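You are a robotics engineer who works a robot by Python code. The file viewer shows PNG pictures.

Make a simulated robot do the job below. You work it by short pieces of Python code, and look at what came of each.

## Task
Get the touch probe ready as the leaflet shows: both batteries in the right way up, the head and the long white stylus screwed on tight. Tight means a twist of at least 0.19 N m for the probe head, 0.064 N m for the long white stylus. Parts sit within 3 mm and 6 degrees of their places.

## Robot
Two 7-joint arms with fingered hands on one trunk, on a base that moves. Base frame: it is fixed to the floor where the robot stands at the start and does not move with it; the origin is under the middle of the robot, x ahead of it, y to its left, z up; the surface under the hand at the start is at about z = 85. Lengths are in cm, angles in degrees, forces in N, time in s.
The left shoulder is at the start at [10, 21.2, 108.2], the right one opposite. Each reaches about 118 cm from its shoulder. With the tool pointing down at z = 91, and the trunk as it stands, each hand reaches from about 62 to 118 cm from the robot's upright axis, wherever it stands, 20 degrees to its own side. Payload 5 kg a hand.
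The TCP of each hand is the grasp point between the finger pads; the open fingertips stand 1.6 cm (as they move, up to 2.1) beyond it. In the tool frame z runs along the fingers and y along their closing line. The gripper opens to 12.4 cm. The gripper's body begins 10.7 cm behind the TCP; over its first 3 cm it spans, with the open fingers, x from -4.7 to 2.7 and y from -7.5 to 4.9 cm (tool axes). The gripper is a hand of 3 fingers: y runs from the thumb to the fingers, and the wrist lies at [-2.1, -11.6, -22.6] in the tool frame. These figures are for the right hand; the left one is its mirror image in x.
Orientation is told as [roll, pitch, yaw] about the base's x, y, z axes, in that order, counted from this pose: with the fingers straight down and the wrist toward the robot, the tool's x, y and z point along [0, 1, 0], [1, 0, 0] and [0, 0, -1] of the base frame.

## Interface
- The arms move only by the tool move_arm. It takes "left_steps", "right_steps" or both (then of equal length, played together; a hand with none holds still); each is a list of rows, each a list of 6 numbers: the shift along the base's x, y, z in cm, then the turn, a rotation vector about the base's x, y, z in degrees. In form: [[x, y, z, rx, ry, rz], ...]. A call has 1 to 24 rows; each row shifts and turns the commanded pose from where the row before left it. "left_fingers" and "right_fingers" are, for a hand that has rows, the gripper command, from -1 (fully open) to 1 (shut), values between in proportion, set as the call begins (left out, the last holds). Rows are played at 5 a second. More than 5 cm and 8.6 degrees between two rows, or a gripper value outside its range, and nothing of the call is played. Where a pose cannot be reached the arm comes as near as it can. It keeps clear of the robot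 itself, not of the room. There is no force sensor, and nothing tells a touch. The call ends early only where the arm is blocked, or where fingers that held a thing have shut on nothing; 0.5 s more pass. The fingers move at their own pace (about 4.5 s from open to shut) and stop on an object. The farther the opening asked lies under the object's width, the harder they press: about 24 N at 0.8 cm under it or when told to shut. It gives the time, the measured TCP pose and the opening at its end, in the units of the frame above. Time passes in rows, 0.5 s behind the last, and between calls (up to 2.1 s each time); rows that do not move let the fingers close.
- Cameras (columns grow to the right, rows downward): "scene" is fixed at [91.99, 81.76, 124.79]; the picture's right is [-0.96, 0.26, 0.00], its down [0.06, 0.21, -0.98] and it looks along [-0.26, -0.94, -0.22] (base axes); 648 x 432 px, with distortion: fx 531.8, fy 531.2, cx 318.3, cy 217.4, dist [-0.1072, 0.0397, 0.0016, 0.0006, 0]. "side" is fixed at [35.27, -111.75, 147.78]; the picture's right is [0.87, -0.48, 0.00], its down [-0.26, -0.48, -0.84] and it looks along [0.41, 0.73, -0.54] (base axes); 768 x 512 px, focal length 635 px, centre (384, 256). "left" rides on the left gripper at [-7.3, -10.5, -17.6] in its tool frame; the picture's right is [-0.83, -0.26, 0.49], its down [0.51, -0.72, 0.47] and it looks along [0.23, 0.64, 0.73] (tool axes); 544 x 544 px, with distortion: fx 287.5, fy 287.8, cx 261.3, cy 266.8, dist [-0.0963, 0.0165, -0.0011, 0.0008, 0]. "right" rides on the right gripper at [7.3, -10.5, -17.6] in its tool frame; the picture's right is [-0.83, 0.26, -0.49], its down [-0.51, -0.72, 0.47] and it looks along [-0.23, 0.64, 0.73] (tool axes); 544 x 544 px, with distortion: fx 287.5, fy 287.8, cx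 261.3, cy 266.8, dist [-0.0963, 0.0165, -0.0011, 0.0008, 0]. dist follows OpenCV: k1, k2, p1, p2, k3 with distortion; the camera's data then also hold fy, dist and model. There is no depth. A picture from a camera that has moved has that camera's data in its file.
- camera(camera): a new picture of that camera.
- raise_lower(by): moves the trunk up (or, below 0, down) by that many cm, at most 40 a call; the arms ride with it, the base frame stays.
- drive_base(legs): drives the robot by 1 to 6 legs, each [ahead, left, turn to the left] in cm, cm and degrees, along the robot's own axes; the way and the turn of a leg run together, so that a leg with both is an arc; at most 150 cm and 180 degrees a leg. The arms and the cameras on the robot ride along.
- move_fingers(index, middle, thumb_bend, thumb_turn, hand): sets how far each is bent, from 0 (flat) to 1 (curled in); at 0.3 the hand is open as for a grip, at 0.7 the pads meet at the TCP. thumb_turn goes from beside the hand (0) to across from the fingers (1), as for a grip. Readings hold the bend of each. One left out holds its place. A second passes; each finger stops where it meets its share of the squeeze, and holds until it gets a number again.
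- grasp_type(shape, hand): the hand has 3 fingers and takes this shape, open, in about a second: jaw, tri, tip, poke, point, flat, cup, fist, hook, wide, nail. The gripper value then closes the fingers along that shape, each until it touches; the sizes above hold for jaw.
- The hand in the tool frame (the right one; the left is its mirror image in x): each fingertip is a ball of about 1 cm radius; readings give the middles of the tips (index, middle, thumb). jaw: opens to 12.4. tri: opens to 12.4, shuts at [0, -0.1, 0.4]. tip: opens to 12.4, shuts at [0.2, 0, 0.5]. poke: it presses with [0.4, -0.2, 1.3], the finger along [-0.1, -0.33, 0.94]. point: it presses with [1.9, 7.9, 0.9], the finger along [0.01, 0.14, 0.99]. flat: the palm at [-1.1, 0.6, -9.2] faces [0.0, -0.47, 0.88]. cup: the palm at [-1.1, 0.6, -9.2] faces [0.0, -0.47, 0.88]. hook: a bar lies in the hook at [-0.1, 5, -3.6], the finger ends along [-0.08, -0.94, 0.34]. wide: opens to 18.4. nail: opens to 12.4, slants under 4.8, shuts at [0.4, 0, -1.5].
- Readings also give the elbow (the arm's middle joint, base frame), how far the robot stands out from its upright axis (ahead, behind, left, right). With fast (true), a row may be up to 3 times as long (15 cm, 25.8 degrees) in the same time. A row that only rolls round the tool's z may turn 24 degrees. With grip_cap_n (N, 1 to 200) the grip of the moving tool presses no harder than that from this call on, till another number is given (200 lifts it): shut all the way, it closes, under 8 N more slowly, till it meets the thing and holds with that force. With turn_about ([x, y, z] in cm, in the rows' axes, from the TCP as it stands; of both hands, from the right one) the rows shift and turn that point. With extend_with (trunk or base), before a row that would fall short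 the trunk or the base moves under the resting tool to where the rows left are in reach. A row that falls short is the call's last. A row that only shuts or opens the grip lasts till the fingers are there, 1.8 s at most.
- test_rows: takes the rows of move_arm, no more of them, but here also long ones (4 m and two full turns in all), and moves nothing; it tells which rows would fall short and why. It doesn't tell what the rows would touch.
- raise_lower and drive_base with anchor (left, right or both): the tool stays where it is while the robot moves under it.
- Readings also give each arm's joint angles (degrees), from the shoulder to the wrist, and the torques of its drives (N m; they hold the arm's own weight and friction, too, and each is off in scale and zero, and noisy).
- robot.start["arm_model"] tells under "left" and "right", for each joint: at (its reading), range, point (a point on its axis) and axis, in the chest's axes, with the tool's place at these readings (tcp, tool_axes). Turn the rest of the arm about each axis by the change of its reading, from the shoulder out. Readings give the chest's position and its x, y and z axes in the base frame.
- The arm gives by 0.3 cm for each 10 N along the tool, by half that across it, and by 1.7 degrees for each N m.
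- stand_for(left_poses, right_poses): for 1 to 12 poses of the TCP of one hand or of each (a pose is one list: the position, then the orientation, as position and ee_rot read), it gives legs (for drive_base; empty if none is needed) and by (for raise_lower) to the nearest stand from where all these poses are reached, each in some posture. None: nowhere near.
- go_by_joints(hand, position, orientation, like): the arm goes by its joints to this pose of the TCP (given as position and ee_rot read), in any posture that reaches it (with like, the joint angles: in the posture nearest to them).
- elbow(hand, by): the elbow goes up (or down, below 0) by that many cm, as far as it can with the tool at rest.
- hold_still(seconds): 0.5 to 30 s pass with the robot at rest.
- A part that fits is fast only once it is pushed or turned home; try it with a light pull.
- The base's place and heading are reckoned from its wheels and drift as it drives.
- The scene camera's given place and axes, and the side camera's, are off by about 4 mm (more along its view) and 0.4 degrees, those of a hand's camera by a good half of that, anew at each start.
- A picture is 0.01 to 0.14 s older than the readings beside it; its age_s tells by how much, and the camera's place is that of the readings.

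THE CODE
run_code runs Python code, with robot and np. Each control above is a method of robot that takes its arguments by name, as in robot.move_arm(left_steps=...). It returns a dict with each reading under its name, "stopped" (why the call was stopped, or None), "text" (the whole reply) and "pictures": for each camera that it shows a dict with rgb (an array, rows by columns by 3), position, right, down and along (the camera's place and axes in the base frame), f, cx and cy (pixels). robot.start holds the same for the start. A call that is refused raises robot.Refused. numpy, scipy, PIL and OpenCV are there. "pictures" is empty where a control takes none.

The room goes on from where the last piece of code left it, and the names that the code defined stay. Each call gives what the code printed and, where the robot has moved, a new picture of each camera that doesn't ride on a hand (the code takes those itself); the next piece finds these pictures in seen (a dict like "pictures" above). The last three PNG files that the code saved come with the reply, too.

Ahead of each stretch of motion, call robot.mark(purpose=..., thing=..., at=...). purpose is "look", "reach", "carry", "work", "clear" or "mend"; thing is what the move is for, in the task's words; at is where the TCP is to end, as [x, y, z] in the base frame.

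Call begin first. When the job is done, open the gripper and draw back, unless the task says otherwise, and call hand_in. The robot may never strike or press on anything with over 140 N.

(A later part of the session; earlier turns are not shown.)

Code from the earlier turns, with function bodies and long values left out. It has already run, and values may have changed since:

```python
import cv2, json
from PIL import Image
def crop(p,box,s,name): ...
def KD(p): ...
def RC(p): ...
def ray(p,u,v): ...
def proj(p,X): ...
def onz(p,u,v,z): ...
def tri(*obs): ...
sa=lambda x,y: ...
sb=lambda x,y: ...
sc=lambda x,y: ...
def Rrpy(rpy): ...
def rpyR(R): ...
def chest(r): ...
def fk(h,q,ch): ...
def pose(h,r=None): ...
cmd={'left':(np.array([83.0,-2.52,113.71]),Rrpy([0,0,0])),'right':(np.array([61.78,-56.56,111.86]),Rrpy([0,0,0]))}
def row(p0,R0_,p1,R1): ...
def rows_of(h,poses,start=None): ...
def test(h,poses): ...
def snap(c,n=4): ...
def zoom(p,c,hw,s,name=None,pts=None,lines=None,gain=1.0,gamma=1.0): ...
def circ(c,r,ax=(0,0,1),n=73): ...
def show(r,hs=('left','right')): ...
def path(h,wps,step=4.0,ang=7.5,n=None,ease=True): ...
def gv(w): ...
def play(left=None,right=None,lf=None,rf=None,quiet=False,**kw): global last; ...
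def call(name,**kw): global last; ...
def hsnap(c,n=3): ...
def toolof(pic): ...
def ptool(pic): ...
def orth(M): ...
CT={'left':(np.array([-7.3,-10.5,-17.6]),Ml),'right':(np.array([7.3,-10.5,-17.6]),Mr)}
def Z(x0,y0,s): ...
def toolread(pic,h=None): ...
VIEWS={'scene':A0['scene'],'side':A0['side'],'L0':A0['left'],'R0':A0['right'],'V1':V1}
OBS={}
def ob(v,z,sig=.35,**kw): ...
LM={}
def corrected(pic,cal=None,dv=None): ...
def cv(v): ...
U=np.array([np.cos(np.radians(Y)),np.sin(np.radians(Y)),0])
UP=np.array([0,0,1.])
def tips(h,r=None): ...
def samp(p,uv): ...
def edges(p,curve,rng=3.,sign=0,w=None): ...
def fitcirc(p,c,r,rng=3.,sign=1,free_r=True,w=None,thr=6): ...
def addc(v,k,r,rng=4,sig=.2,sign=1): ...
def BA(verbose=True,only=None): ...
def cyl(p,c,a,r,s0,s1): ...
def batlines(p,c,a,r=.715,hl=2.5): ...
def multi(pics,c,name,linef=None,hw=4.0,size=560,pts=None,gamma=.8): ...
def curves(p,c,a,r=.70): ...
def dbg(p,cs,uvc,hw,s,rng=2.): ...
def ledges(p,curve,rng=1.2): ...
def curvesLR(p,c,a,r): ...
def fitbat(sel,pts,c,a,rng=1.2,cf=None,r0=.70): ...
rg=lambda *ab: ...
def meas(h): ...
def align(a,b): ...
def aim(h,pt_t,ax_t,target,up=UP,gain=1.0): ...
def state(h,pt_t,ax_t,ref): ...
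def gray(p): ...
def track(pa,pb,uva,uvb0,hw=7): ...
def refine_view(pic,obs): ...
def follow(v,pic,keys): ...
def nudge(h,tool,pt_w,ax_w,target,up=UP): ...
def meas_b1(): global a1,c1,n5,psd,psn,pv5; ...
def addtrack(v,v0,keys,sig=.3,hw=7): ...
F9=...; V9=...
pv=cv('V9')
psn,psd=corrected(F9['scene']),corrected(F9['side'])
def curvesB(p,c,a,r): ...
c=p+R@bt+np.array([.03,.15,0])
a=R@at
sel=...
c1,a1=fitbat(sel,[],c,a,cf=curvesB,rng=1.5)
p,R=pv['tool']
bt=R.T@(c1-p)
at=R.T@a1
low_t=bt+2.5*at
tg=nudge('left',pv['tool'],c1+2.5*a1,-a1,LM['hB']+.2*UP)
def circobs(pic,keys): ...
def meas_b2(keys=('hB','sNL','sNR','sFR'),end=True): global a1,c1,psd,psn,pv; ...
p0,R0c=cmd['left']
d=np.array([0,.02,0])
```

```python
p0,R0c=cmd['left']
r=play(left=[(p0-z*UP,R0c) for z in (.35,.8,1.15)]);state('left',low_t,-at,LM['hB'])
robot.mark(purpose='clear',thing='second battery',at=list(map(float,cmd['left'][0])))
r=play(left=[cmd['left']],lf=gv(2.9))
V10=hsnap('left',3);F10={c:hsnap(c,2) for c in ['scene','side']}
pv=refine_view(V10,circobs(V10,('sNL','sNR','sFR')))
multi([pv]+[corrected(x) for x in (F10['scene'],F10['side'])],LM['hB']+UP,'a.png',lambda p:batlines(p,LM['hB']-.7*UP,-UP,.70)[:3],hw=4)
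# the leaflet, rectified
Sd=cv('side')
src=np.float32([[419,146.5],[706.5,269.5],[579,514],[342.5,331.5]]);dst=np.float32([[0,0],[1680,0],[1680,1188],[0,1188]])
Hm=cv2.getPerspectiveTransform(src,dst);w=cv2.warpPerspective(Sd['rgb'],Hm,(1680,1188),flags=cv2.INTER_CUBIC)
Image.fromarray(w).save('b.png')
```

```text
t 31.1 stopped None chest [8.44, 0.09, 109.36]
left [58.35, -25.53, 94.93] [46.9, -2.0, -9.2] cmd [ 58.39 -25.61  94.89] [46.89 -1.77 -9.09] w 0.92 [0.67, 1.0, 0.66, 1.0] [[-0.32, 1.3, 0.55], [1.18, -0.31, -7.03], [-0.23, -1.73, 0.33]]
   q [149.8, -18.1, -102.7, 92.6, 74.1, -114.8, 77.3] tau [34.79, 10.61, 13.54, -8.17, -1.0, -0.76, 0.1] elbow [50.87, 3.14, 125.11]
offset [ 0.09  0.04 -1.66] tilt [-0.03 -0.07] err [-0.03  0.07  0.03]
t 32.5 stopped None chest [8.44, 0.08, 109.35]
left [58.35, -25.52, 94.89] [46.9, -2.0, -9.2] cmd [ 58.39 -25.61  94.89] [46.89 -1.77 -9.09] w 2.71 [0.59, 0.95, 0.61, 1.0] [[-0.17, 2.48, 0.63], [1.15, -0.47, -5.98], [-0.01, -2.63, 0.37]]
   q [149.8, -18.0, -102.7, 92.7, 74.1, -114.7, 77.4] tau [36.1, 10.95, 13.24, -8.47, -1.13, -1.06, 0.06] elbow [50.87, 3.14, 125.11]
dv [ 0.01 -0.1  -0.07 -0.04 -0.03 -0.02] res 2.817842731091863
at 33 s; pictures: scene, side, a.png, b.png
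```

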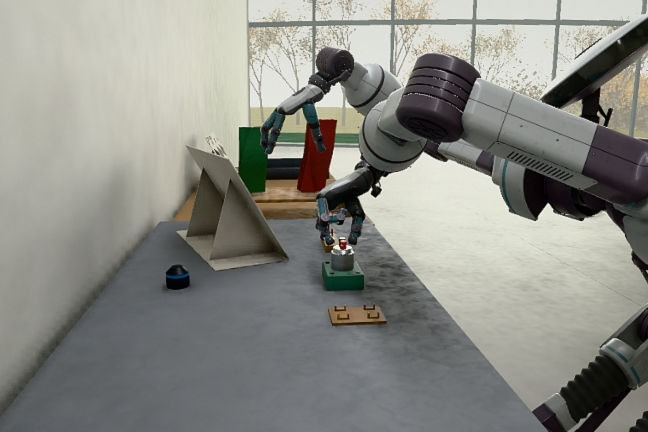

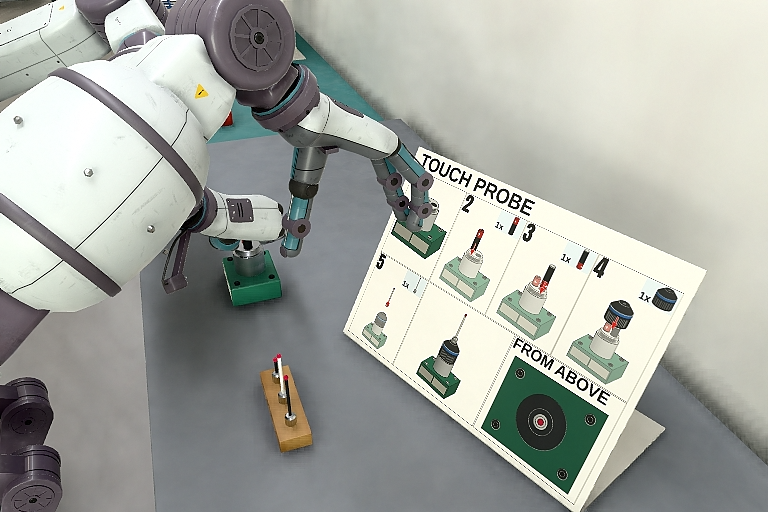

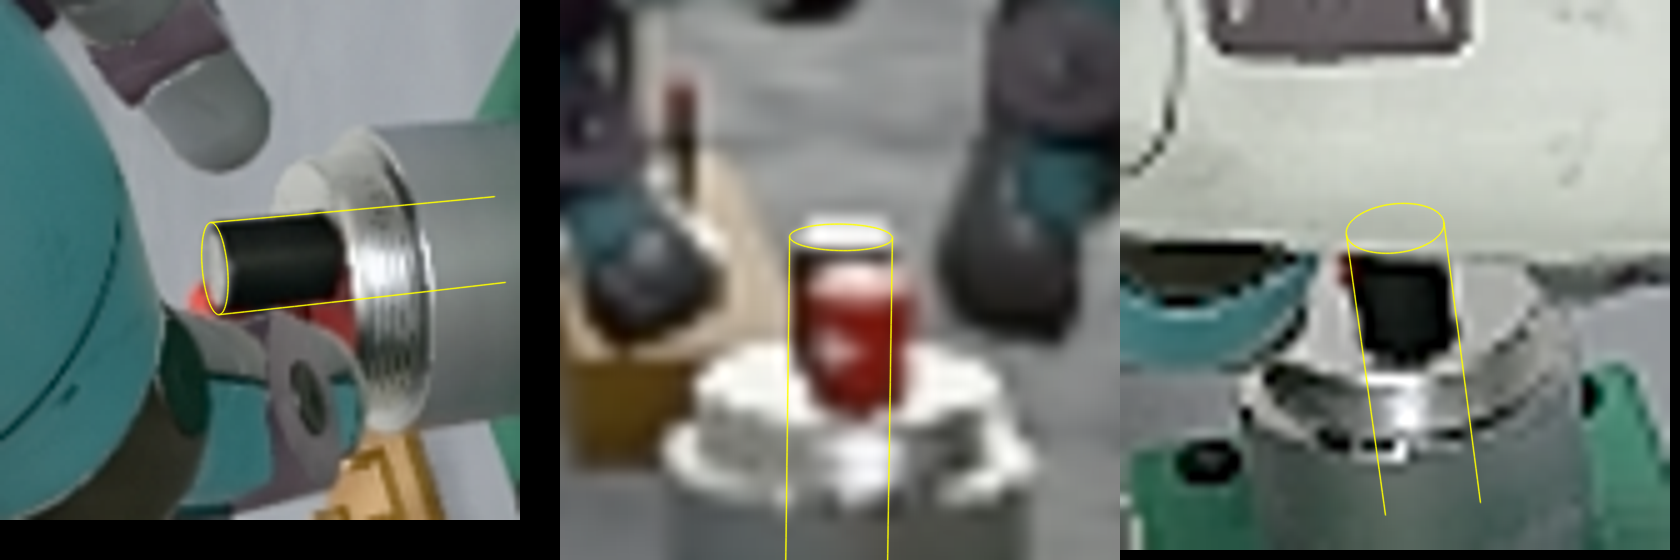

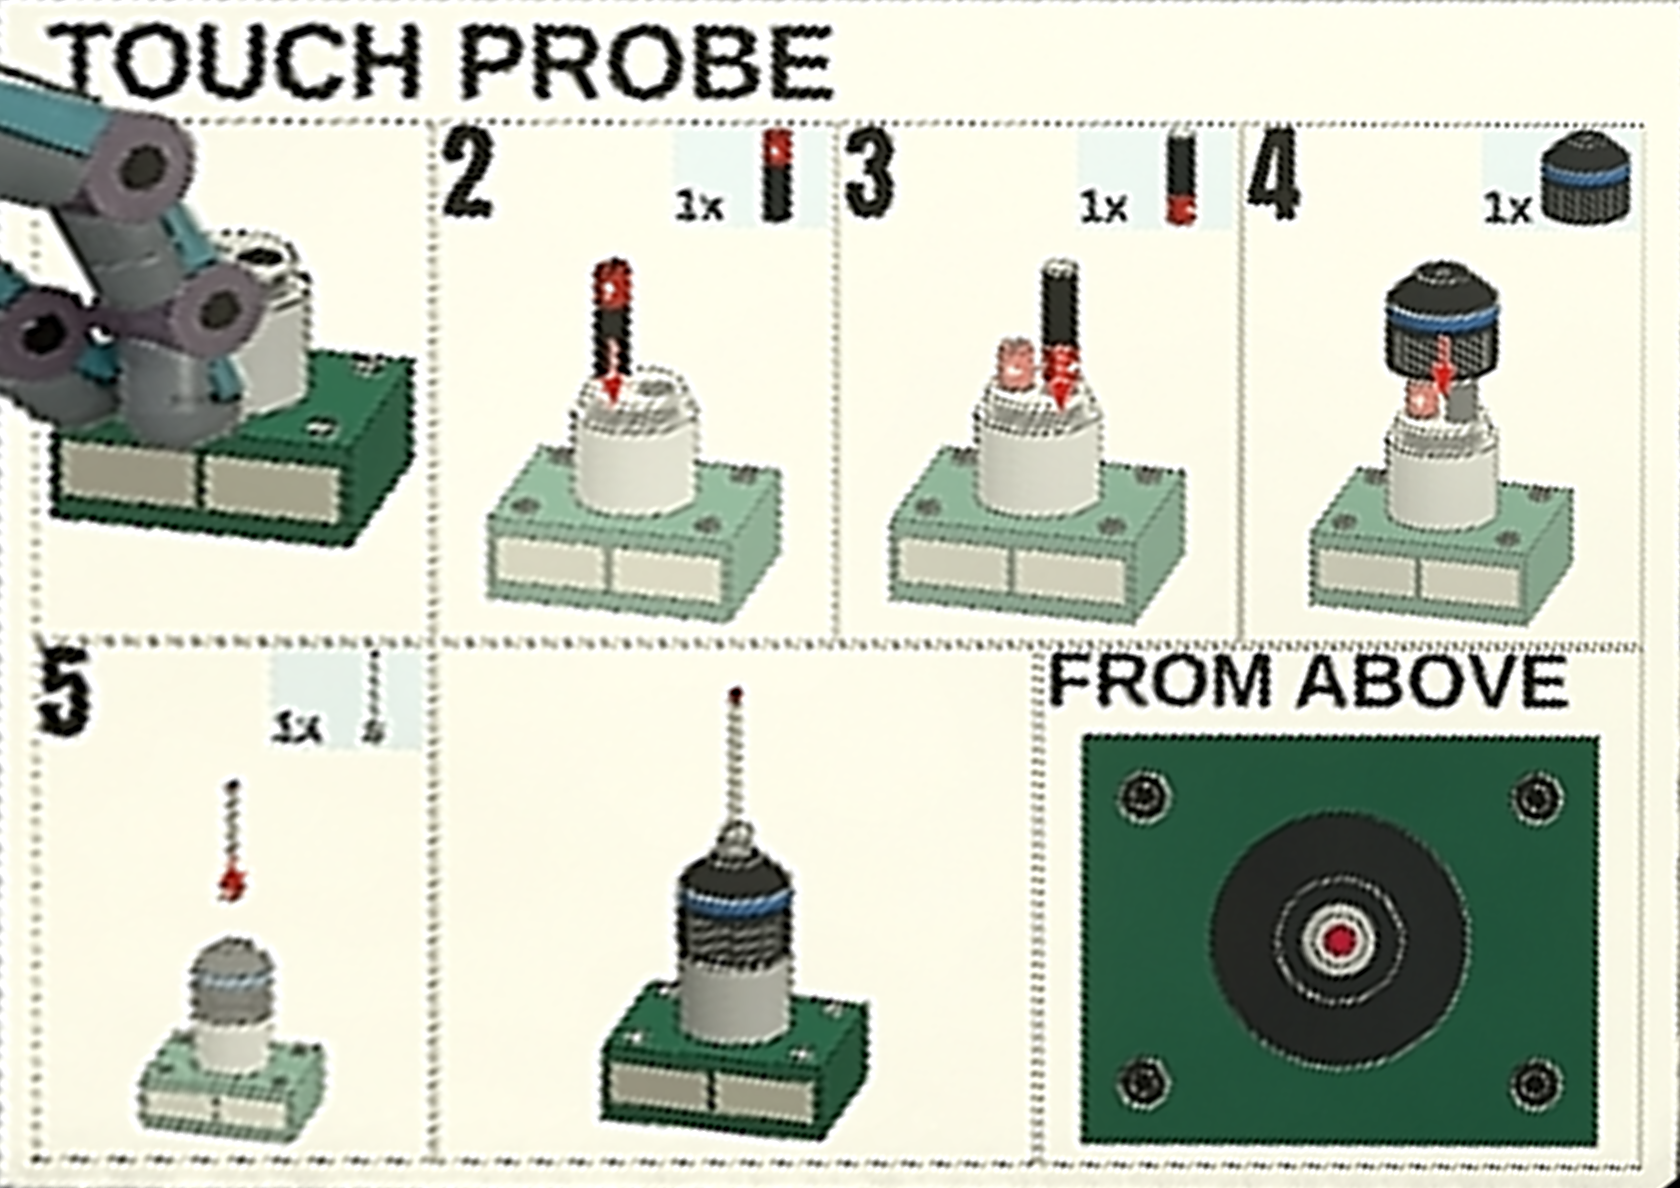

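```python
PC=(LM['hA']+LM['hB'])/2;print(PC)
HD=LM['head'].copy()
def headlines(p,top,a=UP,H=4.4):
    b=top-H*a
    return cyl(p,b,a,2.5,0,3.1)+[circ(b,2.5,a),circ(b+2.4*a,2.5,a),circ(b+2.85*a,2.5,a),circ(b+3.1*a,2.5,a),circ(top,1.2,a),circ(top,.2,a)]
multi([cv('V9'),cv('V1'),cv('L0'),cv('scene')],HD-2*UP,'a.png',lambda p:headlines(p,HD),hw=4.5,gamma=.6)
def bodylines(p): return [circ(PC,2.0),circ(PC-.12*UP,2.12),circ(PC-1.0*UP,2.12),circ(PC-1.0*UP,2.5)]+cyl(p,PC,UP,2.5,-4.7,-1.)
multi([cv('V9'),cv('V1'),pv,cv('V2')],PC-1*UP,'b.png',bodylines,hw=4.5)
test('left',[(PC+8*UP+8*U,Rrpy([20,0,-15])),(HD+5*UP,Rrpy([0,0,-30])),(HD-2.3*UP,Rrpy([0,0,-30])),(HD+10*UP,Rrpy([0,0,-30])),(PC+6*UP,Rrpy([0,0,0]))]+[(PC+2*UP,Rrpy([0,0,y])) for y in (10,20,30,40,50,60,70)])
test('left',[(PC+8*UP+8*U,Rrpy([20,0,-15])),(PC+6*UP,Rrpy([0,0,0]))]+[(PC+2*UP,Rrpy([0,0,y])) for y in range(-20,-300,-20)]);0
```

```text
[ 58.46 -24.13  93.18]
left every row is in reach
left fingertips at the last pose, as now bent (base frame): [[59.4, -21.8, 94.5], [57.1, -24.1, 101.1], [57.5, -26.5, 94.7]]
left left hand would fall short: row 16 (row 16: joint 6, 7 at its end (1 is at the shoulder); short by 0.1 cm and 19.0 degrees; another posture of the arm reaches the last pose; with extend_with the robot looks for a place from which the rows are in reach)
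left fingertips at the last pose, as now bent (base frame): [[59.0, -21.7, 94.5], [57.1, -24.4, 101.1], [57.9, -26.6, 94.7]]
at 33 s; pictures: scene, side, a.png, b.png
```

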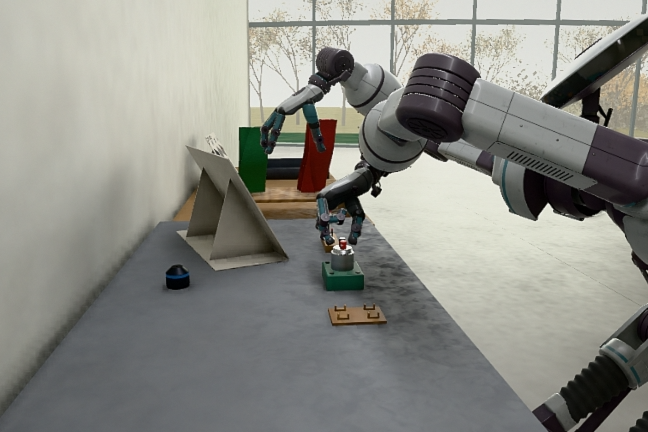

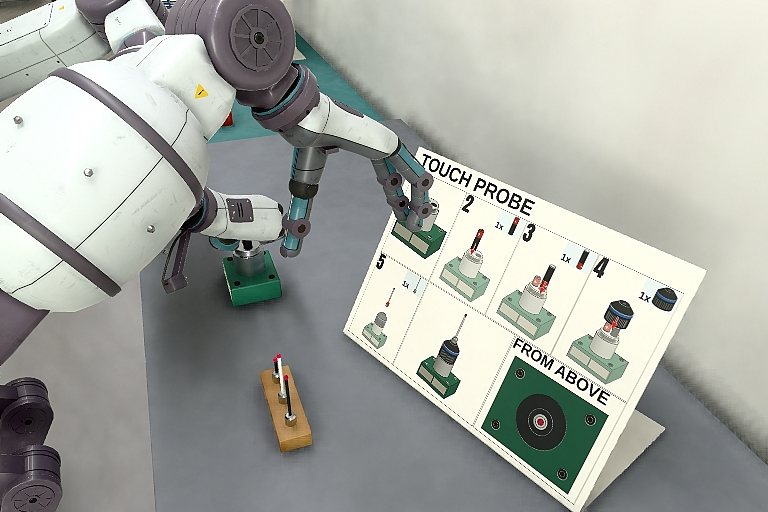

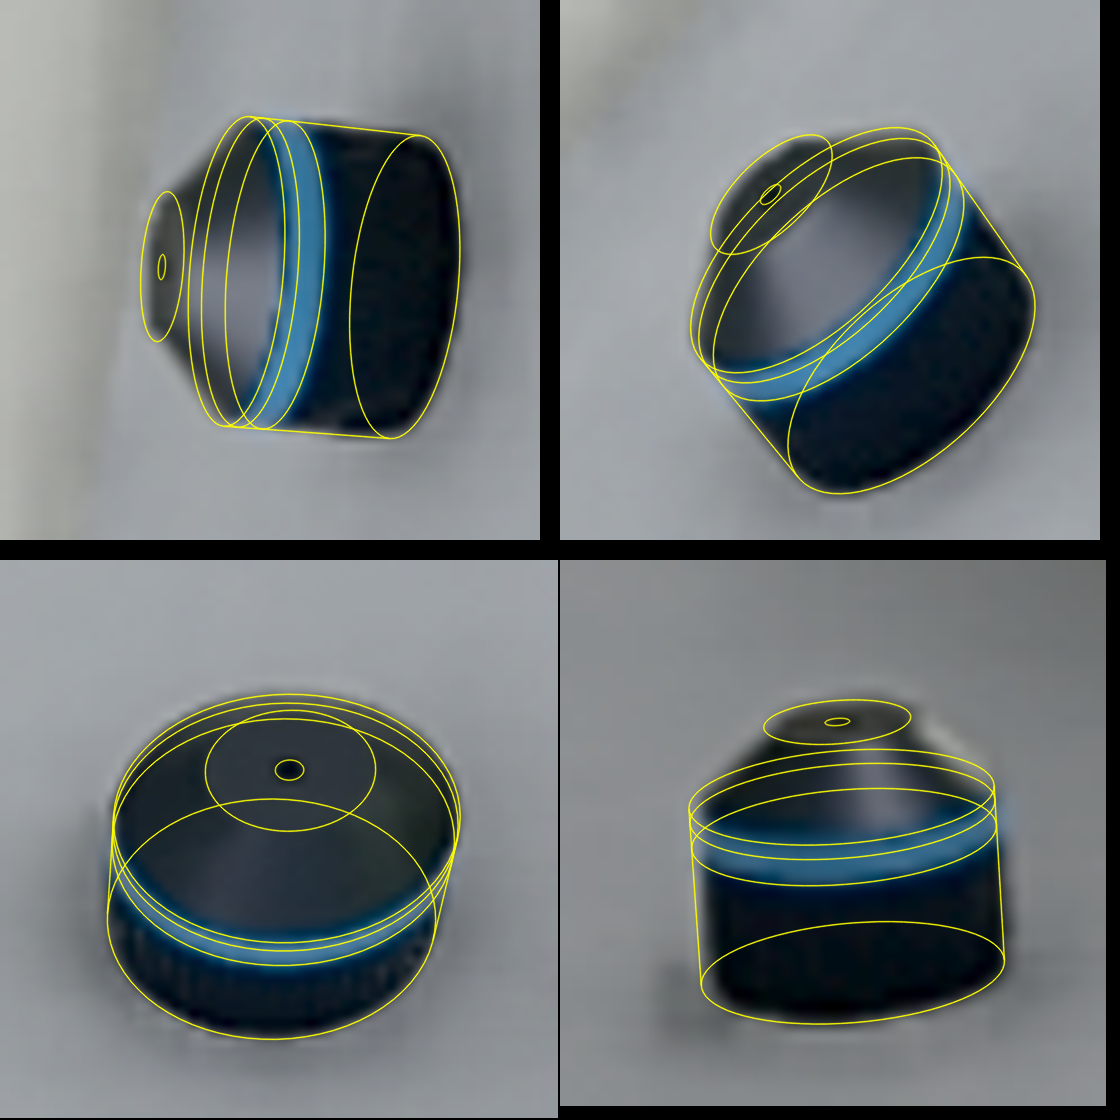

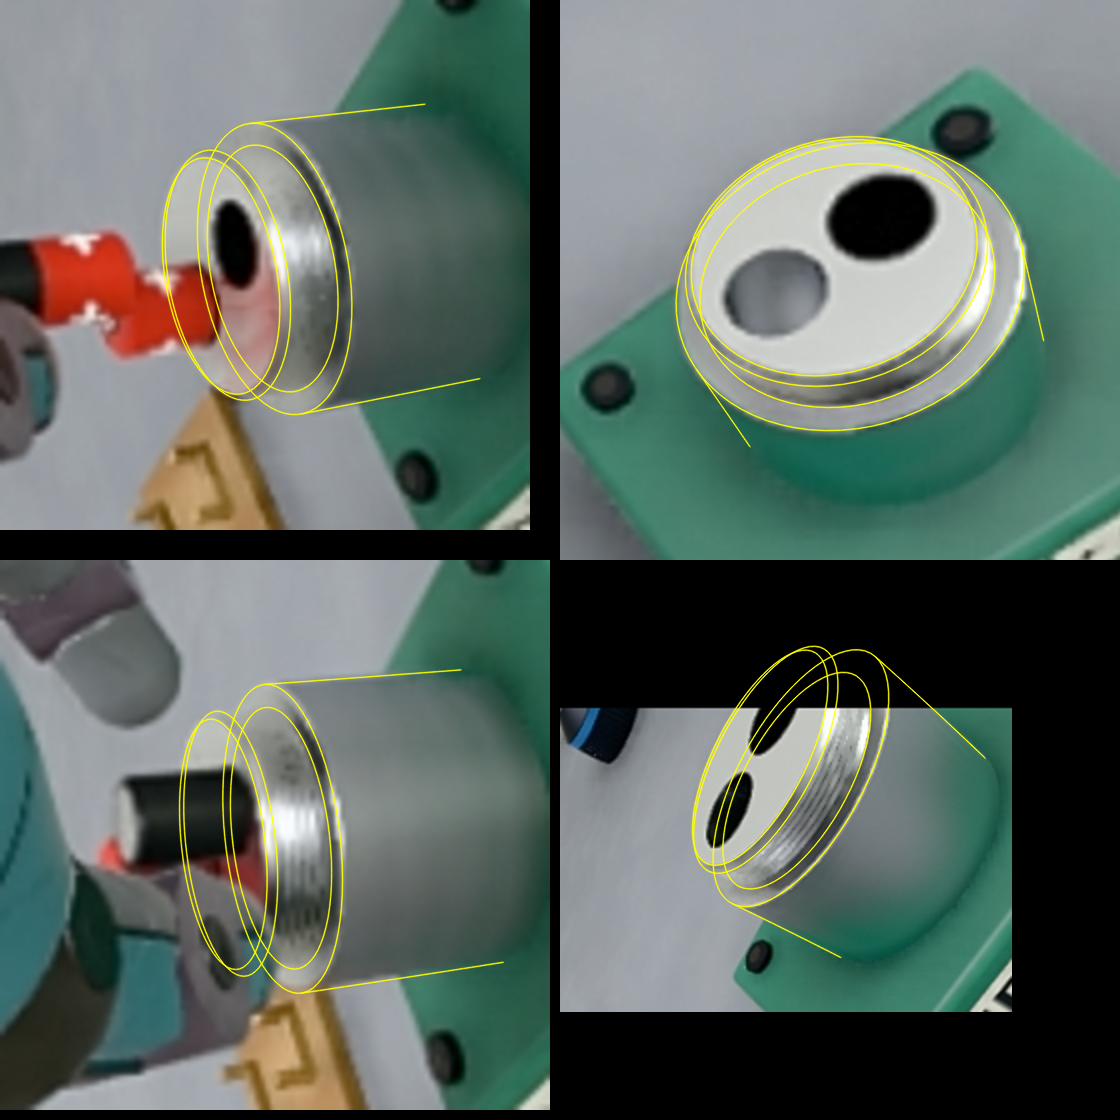

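```python
Rh=Rrpy([0,0,-30]);GH=np.array([0.2,-0.15,0.45])
pg=HD+(-4.4+1.7)*UP-Rh@GH;print(pg)
robot.mark(purpose='reach',thing='probe head',at=list(map(float,pg)))
p0,R0c=cmd['left']
wps=[(p0+3*UP,Rrpy([43,-1,-10])),([65,-23,100],Rrpy([18,0,-20])),([80,-26,98],Rrpy([2,0,-30])),(pg+5.5*UP,Rh)]
ps=path('left',wps,step=3.5)
cam=np.array([p+R@CT['left'][0] for p,R in ps]);print(len(ps));print(cam)
t=test('left',ps)
if 'every row is in reach' in t:
    r=play(left=ps,lf=-1)
    r=call('grasp_type',shape='tri',hand='left');show(r,['left'])
    V11=hsnap('left',3);F11={c:hsnap(c,2) for c in ['scene','side']}
    multi([corrected(x) for x in (V11,F11['scene'])],HD-1*UP,'a.png',lambda p:headlines(p,HD),pts=tips('left'),hw=6,gamma=.6)
    _=zoom(corrected(V11),(272,272),272,2,'b.png')
```

```text
[ 93.84 -31.32  87.18]
17
[[ 44.96 -41.27 103.28]
 [ 44.85 -40.53 106.22]
 [ 45.35 -38.52 108.93]
 [ 46.82 -35.94 111.23]
 [ 48.84 -33.25 113.12]
 [ 51.04 -30.97 114.53]
 [ 53.57 -29.95 115.1 ]
 [ 56.67 -29.2  115.41]
 [ 60.09 -28.63 115.53]
 [ 63.58 -28.13 115.48]
 [ 66.91 -27.61 115.34]
 [ 69.75 -28.3  114.72]
 [ 72.54 -29.12 113.9 ]
 [ 75.28 -30.05 112.9 ]
 [ 77.96 -31.07 111.77]
 [ 80.06 -31.94 110.79]
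 [ 81.1  -32.39 110.28]]
left every row is in reach
left fingertips at the last pose, as now bent (base frame): [[95.9, -32.7, 92.0], [93.9, -30.0, 98.6], [91.5, -30.0, 92.2]]
t 36.4 stopped None chest [8.44, 0.06, 109.38]
left [93.81, -31.21, 92.77] [0.0, -0.1, -29.8] cmd [ 93.84 -31.32  92.68] [  0.   0. -30.] w 11.64 [0.31, 0.93, 0.33, 0.97] [[0.02, 6.85, 0.37], [1.27, -0.5, -5.76], [-0.01, -7.2, 0.17]]
   q [129.5, -8.9, -84.8, 45.8, 72.3, -62.2, 28.4] tau [54.07, 1.64, 12.25, -1.85, -0.36, 1.2, 0.02] elbow [56.62, 10.26, 111.13]
t 37.5 stopped None chest [8.44, 0.08, 109.38]
left [93.77, -31.24, 92.8] [0.2, -0.2, -29.7] cmd [ 93.84 -31.32  92.68] [  0.   0. -30.] w 11.5 [0.3, 0.33, 0.33, 0.97] [[-1.16, 7.19, 0.42], [1.19, 6.75, 0.55], [-0.01, -7.2, 0.17]]
   q [129.5, -8.8, -84.9, 46.1, 72.1, -62.1, 28.7] tau [53.12, 1.62, 12.49, -1.45, -0.49, 1.28, 0.08] elbow [56.71, 10.59, 110.94]
b.png origin 0 0 scale 2
at 41 s; pictures: scene, side, a.png, b.png
```

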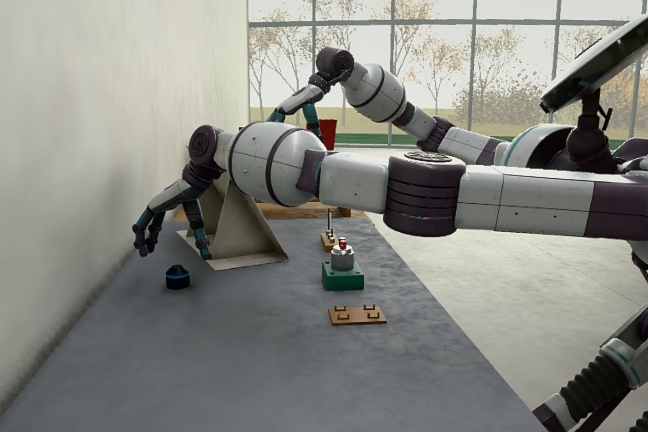

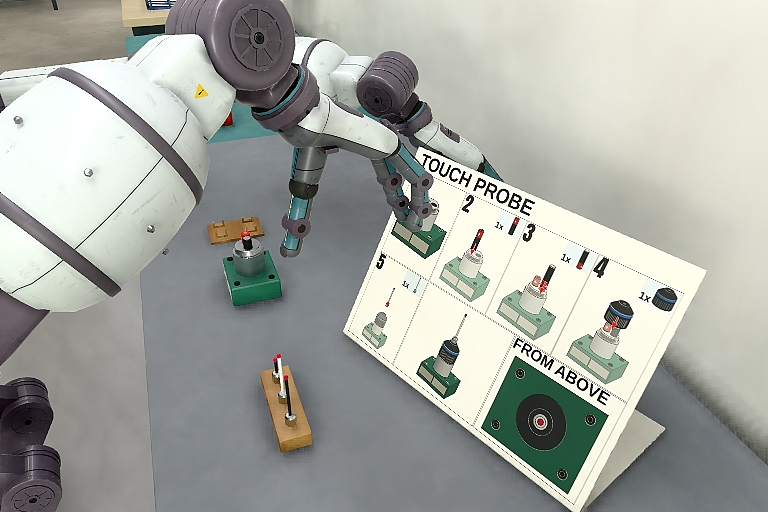

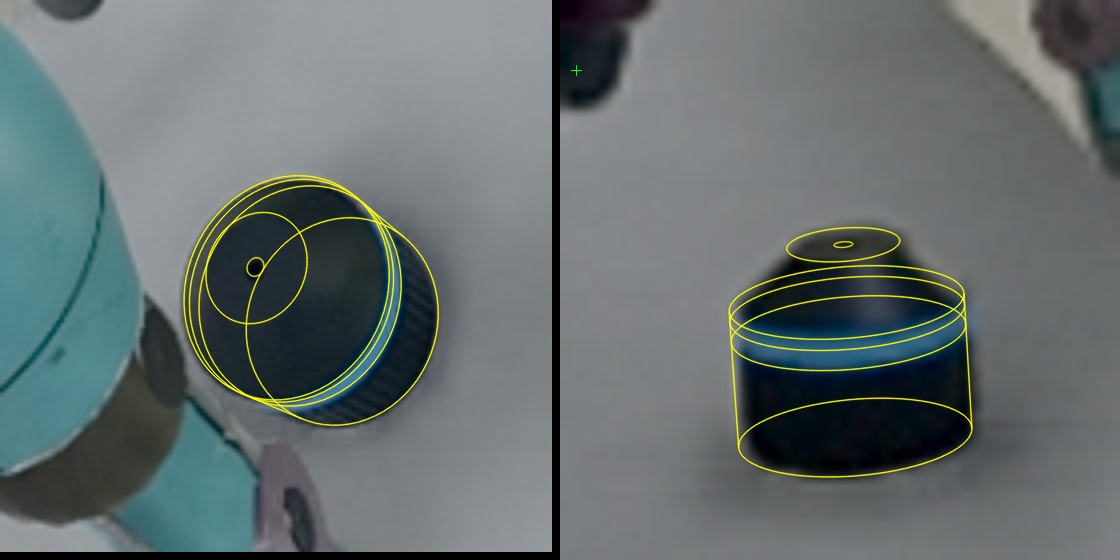

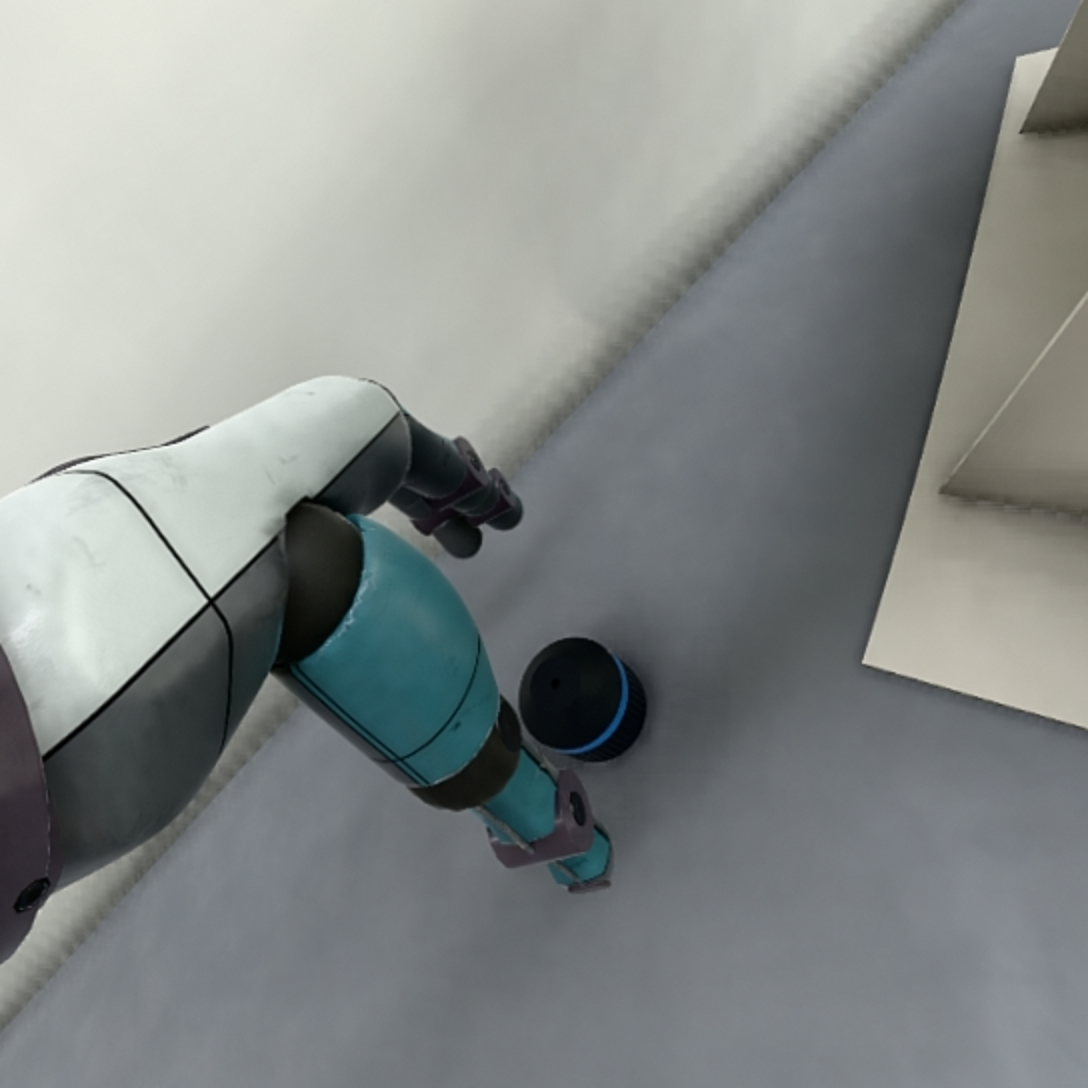

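```python
GH=np.array([0.0,-0.15,0.45]);pg=HD+(-4.4+1.65)*UP-Rh@GH+np.array([0.03,-.08,-.12])
r=play(left=path('left',[(pg,Rh)],n=8),lf=gv(6.4))
p,R=meas('left');print('offset',p+R@GH-(HD-2.75*UP))
r=play(left=[cmd['left']],lf=1,grip_cap_n=14)
print(tips('left'))
V12=hsnap('left',3);F12={c:hsnap(c,2) for c in ['scene']}
multi([corrected(x) for x in (V12,F12['scene'])],HD-2*UP,'a.png',lambda p:headlines(p,HD),pts=tips('left'),hw=6,gamma=.6)
```

```text
t 44.9 stopped None chest [8.4, -0.07, 109.4]
left [94.0, -31.44, 87.06] [0.2, -0.2, -29.7] cmd [ 93.97 -31.22  87.01] [  0.   0. -30.] w 6.34 [0.49, 0.49, 0.5, 1.0] [[-1.13, 4.11, 0.51], [1.2, 4.17, 0.45], [0.01, -4.17, 0.29]]
   q [126.2, -8.5, -87.3, 46.9, 70.1, -58.8, 30.3] tau [54.39, 0.9, 12.38, -1.46, -0.51, 1.08, 0.11] elbow [56.49, 10.67, 108.15]
offset [ 0.04 -0.28 -0.08]
t 46.8 stopped None chest [8.4, -0.07, 109.4]
left [94.0, -31.43, 87.09] [0.2, -0.2, -29.7] cmd [ 93.97 -31.22  87.01] [  0.   0. -30.] w 3.87 [0.59, 0.58, 0.56, 1.0] [[-1.24, 2.59, 0.44], [1.21, 2.74, 0.53], [-0.01, -3.63, 0.37]]
   q [126.2, -8.4, -87.3, 47.0, 70.1, -58.8, 30.3] tau [53.55, 0.11, 12.51, -1.45, -0.41, 1.26, 0.18] elbow [56.83, 10.72, 108.47]
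[[ 95.64 -33.79  86.65]
 [ 96.98 -31.74  86.57]
 [ 90.84 -29.64  86.71]]
at 47 s; pictures: scene, side, a.png
```

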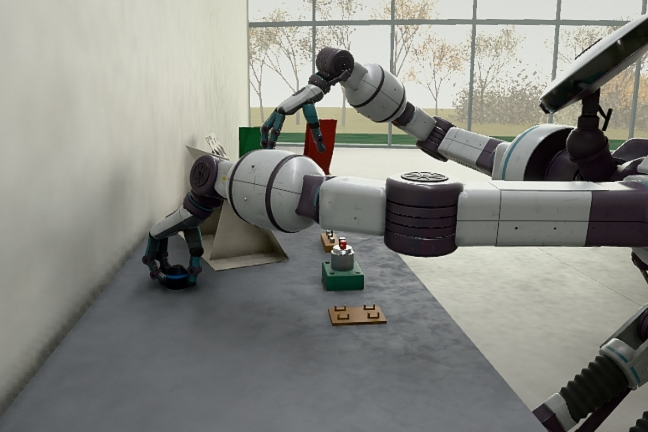

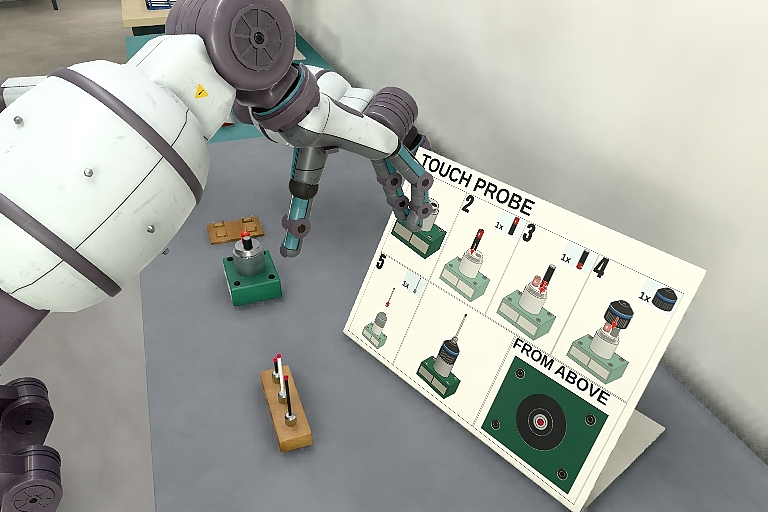

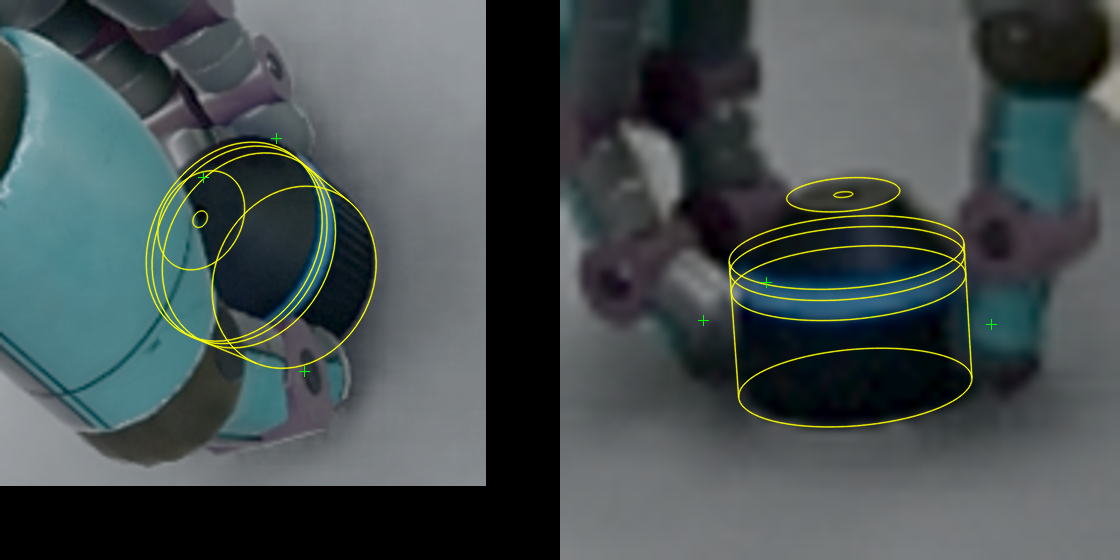

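```python
ht=np.array([0.03,-0.28,2.05])   # middle of the head's underside, tool frame
Rs=Rrpy([0,0,50]);ph=PC+2.5*UP-Rs@ht
robot.mark(purpose='carry',thing='probe head',at=list(map(float,ph-2.8*UP)))
p0=cmd['left'][0]
wps=[(p0+2.5*UP,Rh),([86,-28,95],Rrpy([0,0,-30])),([72,-24,99],Rrpy([0,0,-12])),(ph+1.0*UP+2*U,Rrpy([0,0,38])),(ph,Rs)]
ps=path('left',wps,step=3.2,ang=7);print(len(ps));print(np.array([p+R@CT['left'][0] for p,R in ps])[::2])
t=test('left',ps)
if 'every row is in reach' in t:
    r=play(left=ps)
    V13=hsnap('left',3);F13={c:hsnap(c,2) for c in ['scene','side']}
    p,R=meas('left');b=p+R@ht;a=-R[:,2];print(b,a)
    multi([corrected(x) for x in (V13,F13['scene'],F13['side'])],b,'a.png',lambda p:headlines(p,b+4.4*a,a)+bodylines(p),hw=6,gamma=.6)
    _=zoom(corrected(V13),(272,272),272,2,'b.png',pts=np.array([LM[k] for k in LM if k[0] in 'sb']))
```

```text
22
[[ 81.23 -32.3  105.81]
 [ 79.68 -31.63 109.47]
 [ 74.3  -29.45 112.17]
 [ 69.31 -28.77 114.21]
 [ 64.1  -28.41 115.92]
 [ 60.09 -29.08 116.6 ]
 [ 58.08 -31.46 116.59]
 [ 57.02 -33.55 116.54]
 [ 56.68 -35.23 116.47]
 [ 56.83 -36.38 116.34]
 [ 57.34 -36.7  115.58]]
left every row is in reach
left fingertips at the last pose, as now bent (base frame): [[61.3, -22.7, 97.2], [59.4, -21.0, 97.2], [56.3, -26.6, 97.3]]
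t 51.6 stopped None chest [8.39, -0.08, 109.44]
left [58.63, -23.81, 97.62] [-0.1, 0.1, 50.1] cmd [ 58.67 -23.94  97.73] [ 0.  0. 50.] w 3.92 [0.59, 0.59, 0.57, 1.0] [[-1.27, 2.59, 0.5], [1.27, 2.68, 0.49], [-0.01, -3.63, 0.37]]
   q [149.0, -6.3, -94.9, 96.3, 92.6, -112.4, 147.6] tau [38.41, 7.35, 15.02, -7.8, -0.94, -1.07, 0.13] elbow [53.49, 12.35, 126.08]
[ 58.42 -24.06  95.59] [-0.  0.  1.]
b.png origin 0 0 scale 2
at 52 s; pictures: scene, side, a.png, b.png
```

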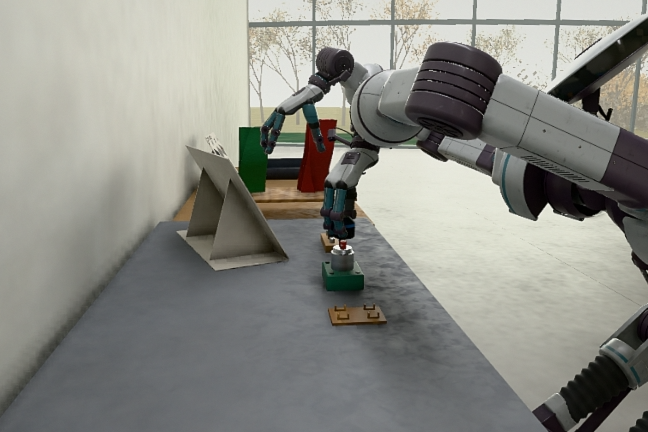

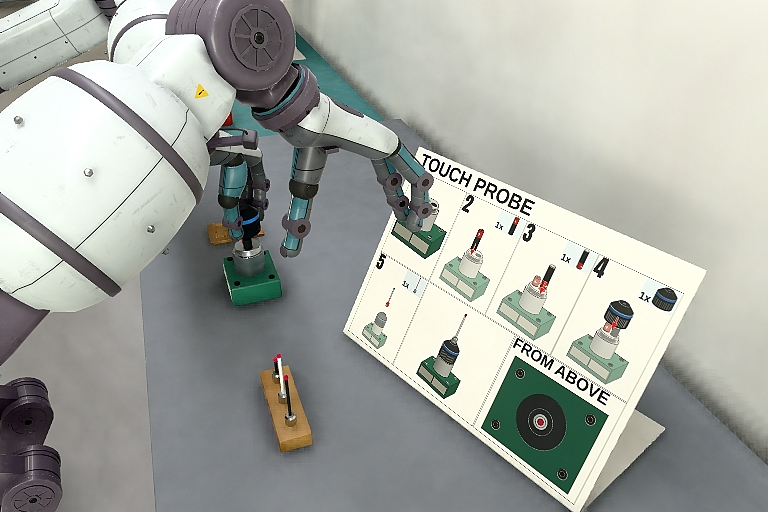

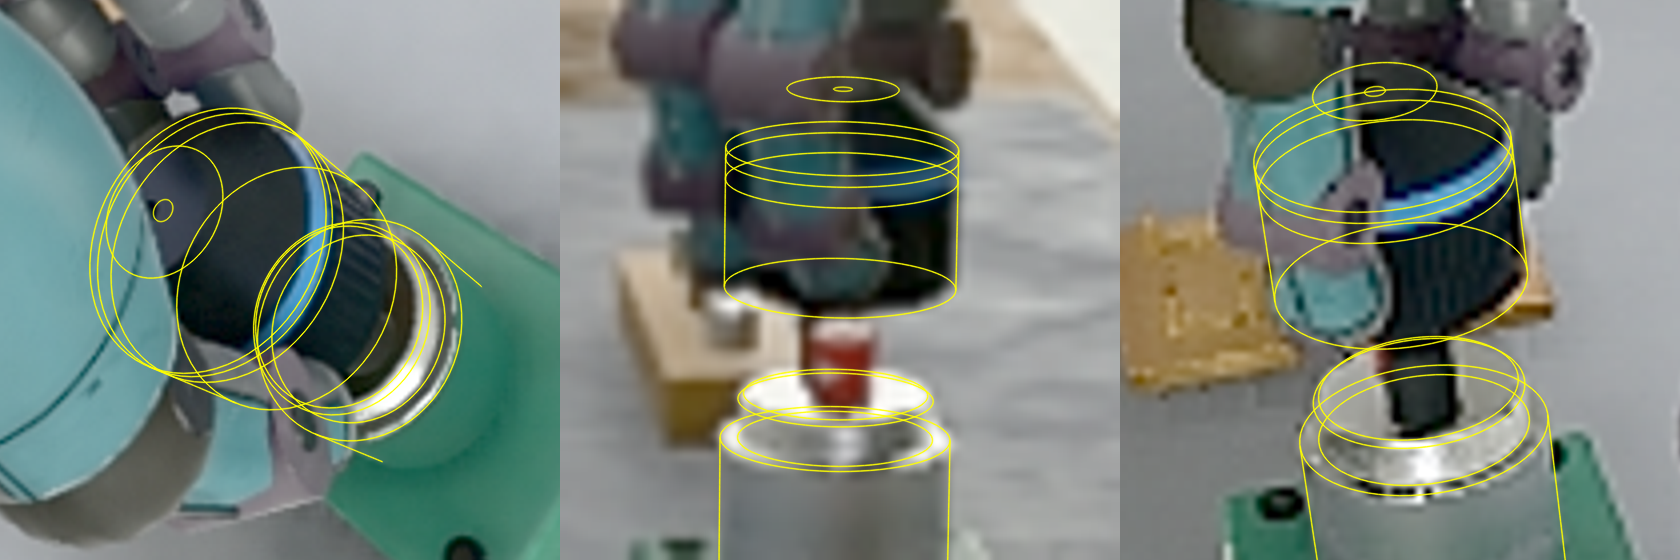

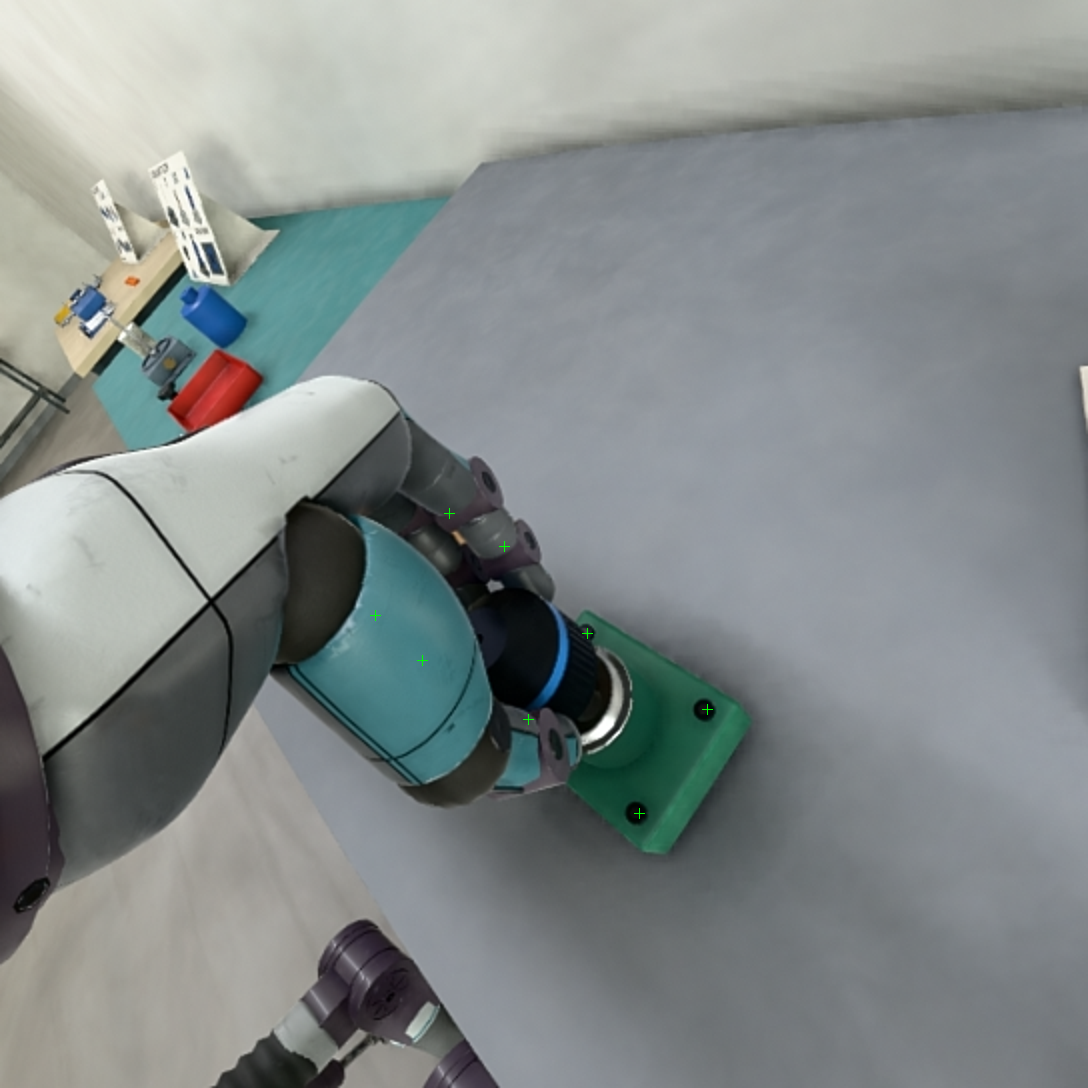

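```python
VIEWS['V13']=V13;VIEWS['V11']=V11
addc('V13','sNR',.52,3,.3);addc('V13','sFR',.52,3,.3)
c,r_,e,n=fitcirc(cv('V11'),LM['head'],.2,1.5,1,thr=2);print(c,r_,e,n);OBS[('V11','head')]=(proj(cv('V11'),c)[0],.25)
BA(only=['hA','hB','head','tW']);PC=(LM['hA']+LM['hB'])/2;HD=LM['head'].copy()
HM=dict(r=2.5,z1=2.42,z2=2.92,z3=3.05,H=4.4)
def hcurves(p,b,a,M=None):
    M=M or HM;r=M['r']
    s1,s2=cyl(p,b,a,r,.1,2.9)
    d=p['position']-b;d=d-a*(d@a);d/=np.linalg.norm(d);e=np.cross(a,d)
    t=np.radians(np.linspace(-84,84,29))
    arc=lambda s,sg,rr=r:b+s*a+rr*(sg*np.outer(np.cos(t),d)+np.outer(np.sin(t),e))
    return dict(R=s1,L=s2,bot=arc(0.02,1),b1=arc(M['z1'],1),b2=arc(M['z2'],1),far=arc(M['z3'],-1))
pv=cv('V13');psn,psd=corrected(F13['scene']),corrected(F13['side'])
p,R=pv['tool'];b=p+R@ht+.15*UP;a=-R[:,2]
p11=cv('V11');b11=HD-4.4*UP
Image.fromarray(dbg(p11,hcurves(p11,b11,UP),proj(p11,b11+2*UP)[0],40,13)).save('a.png')
Image.fromarray(dbg(pv,hcurves(pv,b,a),proj(pv,b+2*UP)[0],48,11,2.5)).save('b.png')
Image.fromarray(np.hstack([dbg(psd,hcurves(psd,b,a),proj(psd,b+2*UP)[0],24,17,1.5),dbg(psn,hcurves(psn,b,a),proj(psn,b+2*UP)[0],24,17,1.5)])).save('c.png')
```

```text
V13 sNR [ 55.03 -27.31  88.61] r 0.499 e 0.10 n 72 [317.59 406.09] None
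V13 sFR [ 60.55 -28.21  88.61] r 0.502 e 0.11 n 72 [351.67 354.55] None
[ 93.77 -30.99  89.43] 0.2108812271893999 0.09886410971660192 72
scene rms 0.19 {} 
side rms 0.18 {} 
L0 rms 0.21 {} [-0.02 -0.   -0.03  0.03  0.03 -0.02]
R0 rms 0.19 {} [-0.01  0.01  0.01  0.01  0.   -0.01]
V1 rms 0.19 {} [ 0.04 -0.04 -0.   -0.01  0.01  0.01]
V2 rms 0.33 {'sFL': [-0.7, -0.3], 'bNR': [0.9, -0.2]} [-0.01  0.01  0.01 -0.01 -0.01  0.01]
V4 rms 0.23 {'lBL': [0.2, 0.7]} [-0.05  0.04  0.    0.   -0.02 -0.01]
V6 rms 0.16 {} [-0.01  0.02 -0.03  0.01 -0.02  0.02]
V9 rms 0.18 {} [ 0.05 -0.    0.02  0.01 -0.01 -0.  ]
V13 rms 0.09 {} [ 0.02 -0.03 -0.01 -0.01 -0.01  0.01]
V11 rms 0.07 {} [ 0.   -0.03 -0.   -0.   -0.    0.  ]
scene [-0.03  0.19  0.12  0.11  0.4   0.28] +- [0.24 0.25 0.25 0.11 0.1  0.19]
side [ 0.03  0.1  -0.05 -0.   -0.05  0.11] +- [0.17 0.22 0.22 0.11 0.09 0.13]
left [-0.25 -0.29 -0.3   0.03  0.12 -0.09] +- [0.06 0.06 0.04 0.08 0.09 0.06]
right [ 0.16 -0.19 -0.27  0.01  0.08 -0.13] +- [0.12 0.1  0.11 0.13 0.14 0.13]
hA [ 58.53 -23.21  93.18] +- [0.05 0.04 0.04] 
hB [ 58.24 -25.03  93.18] +- [0.05 0.04 0.03] 
head [ 93.68 -31.01  89.45] +- [0.08 0.04 0.07] 
tW [ 52.66 -53.61  94.71] +- [0.06 0.08 0.06]
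at 52 s; pictures: a.png, b.png, c.png
```

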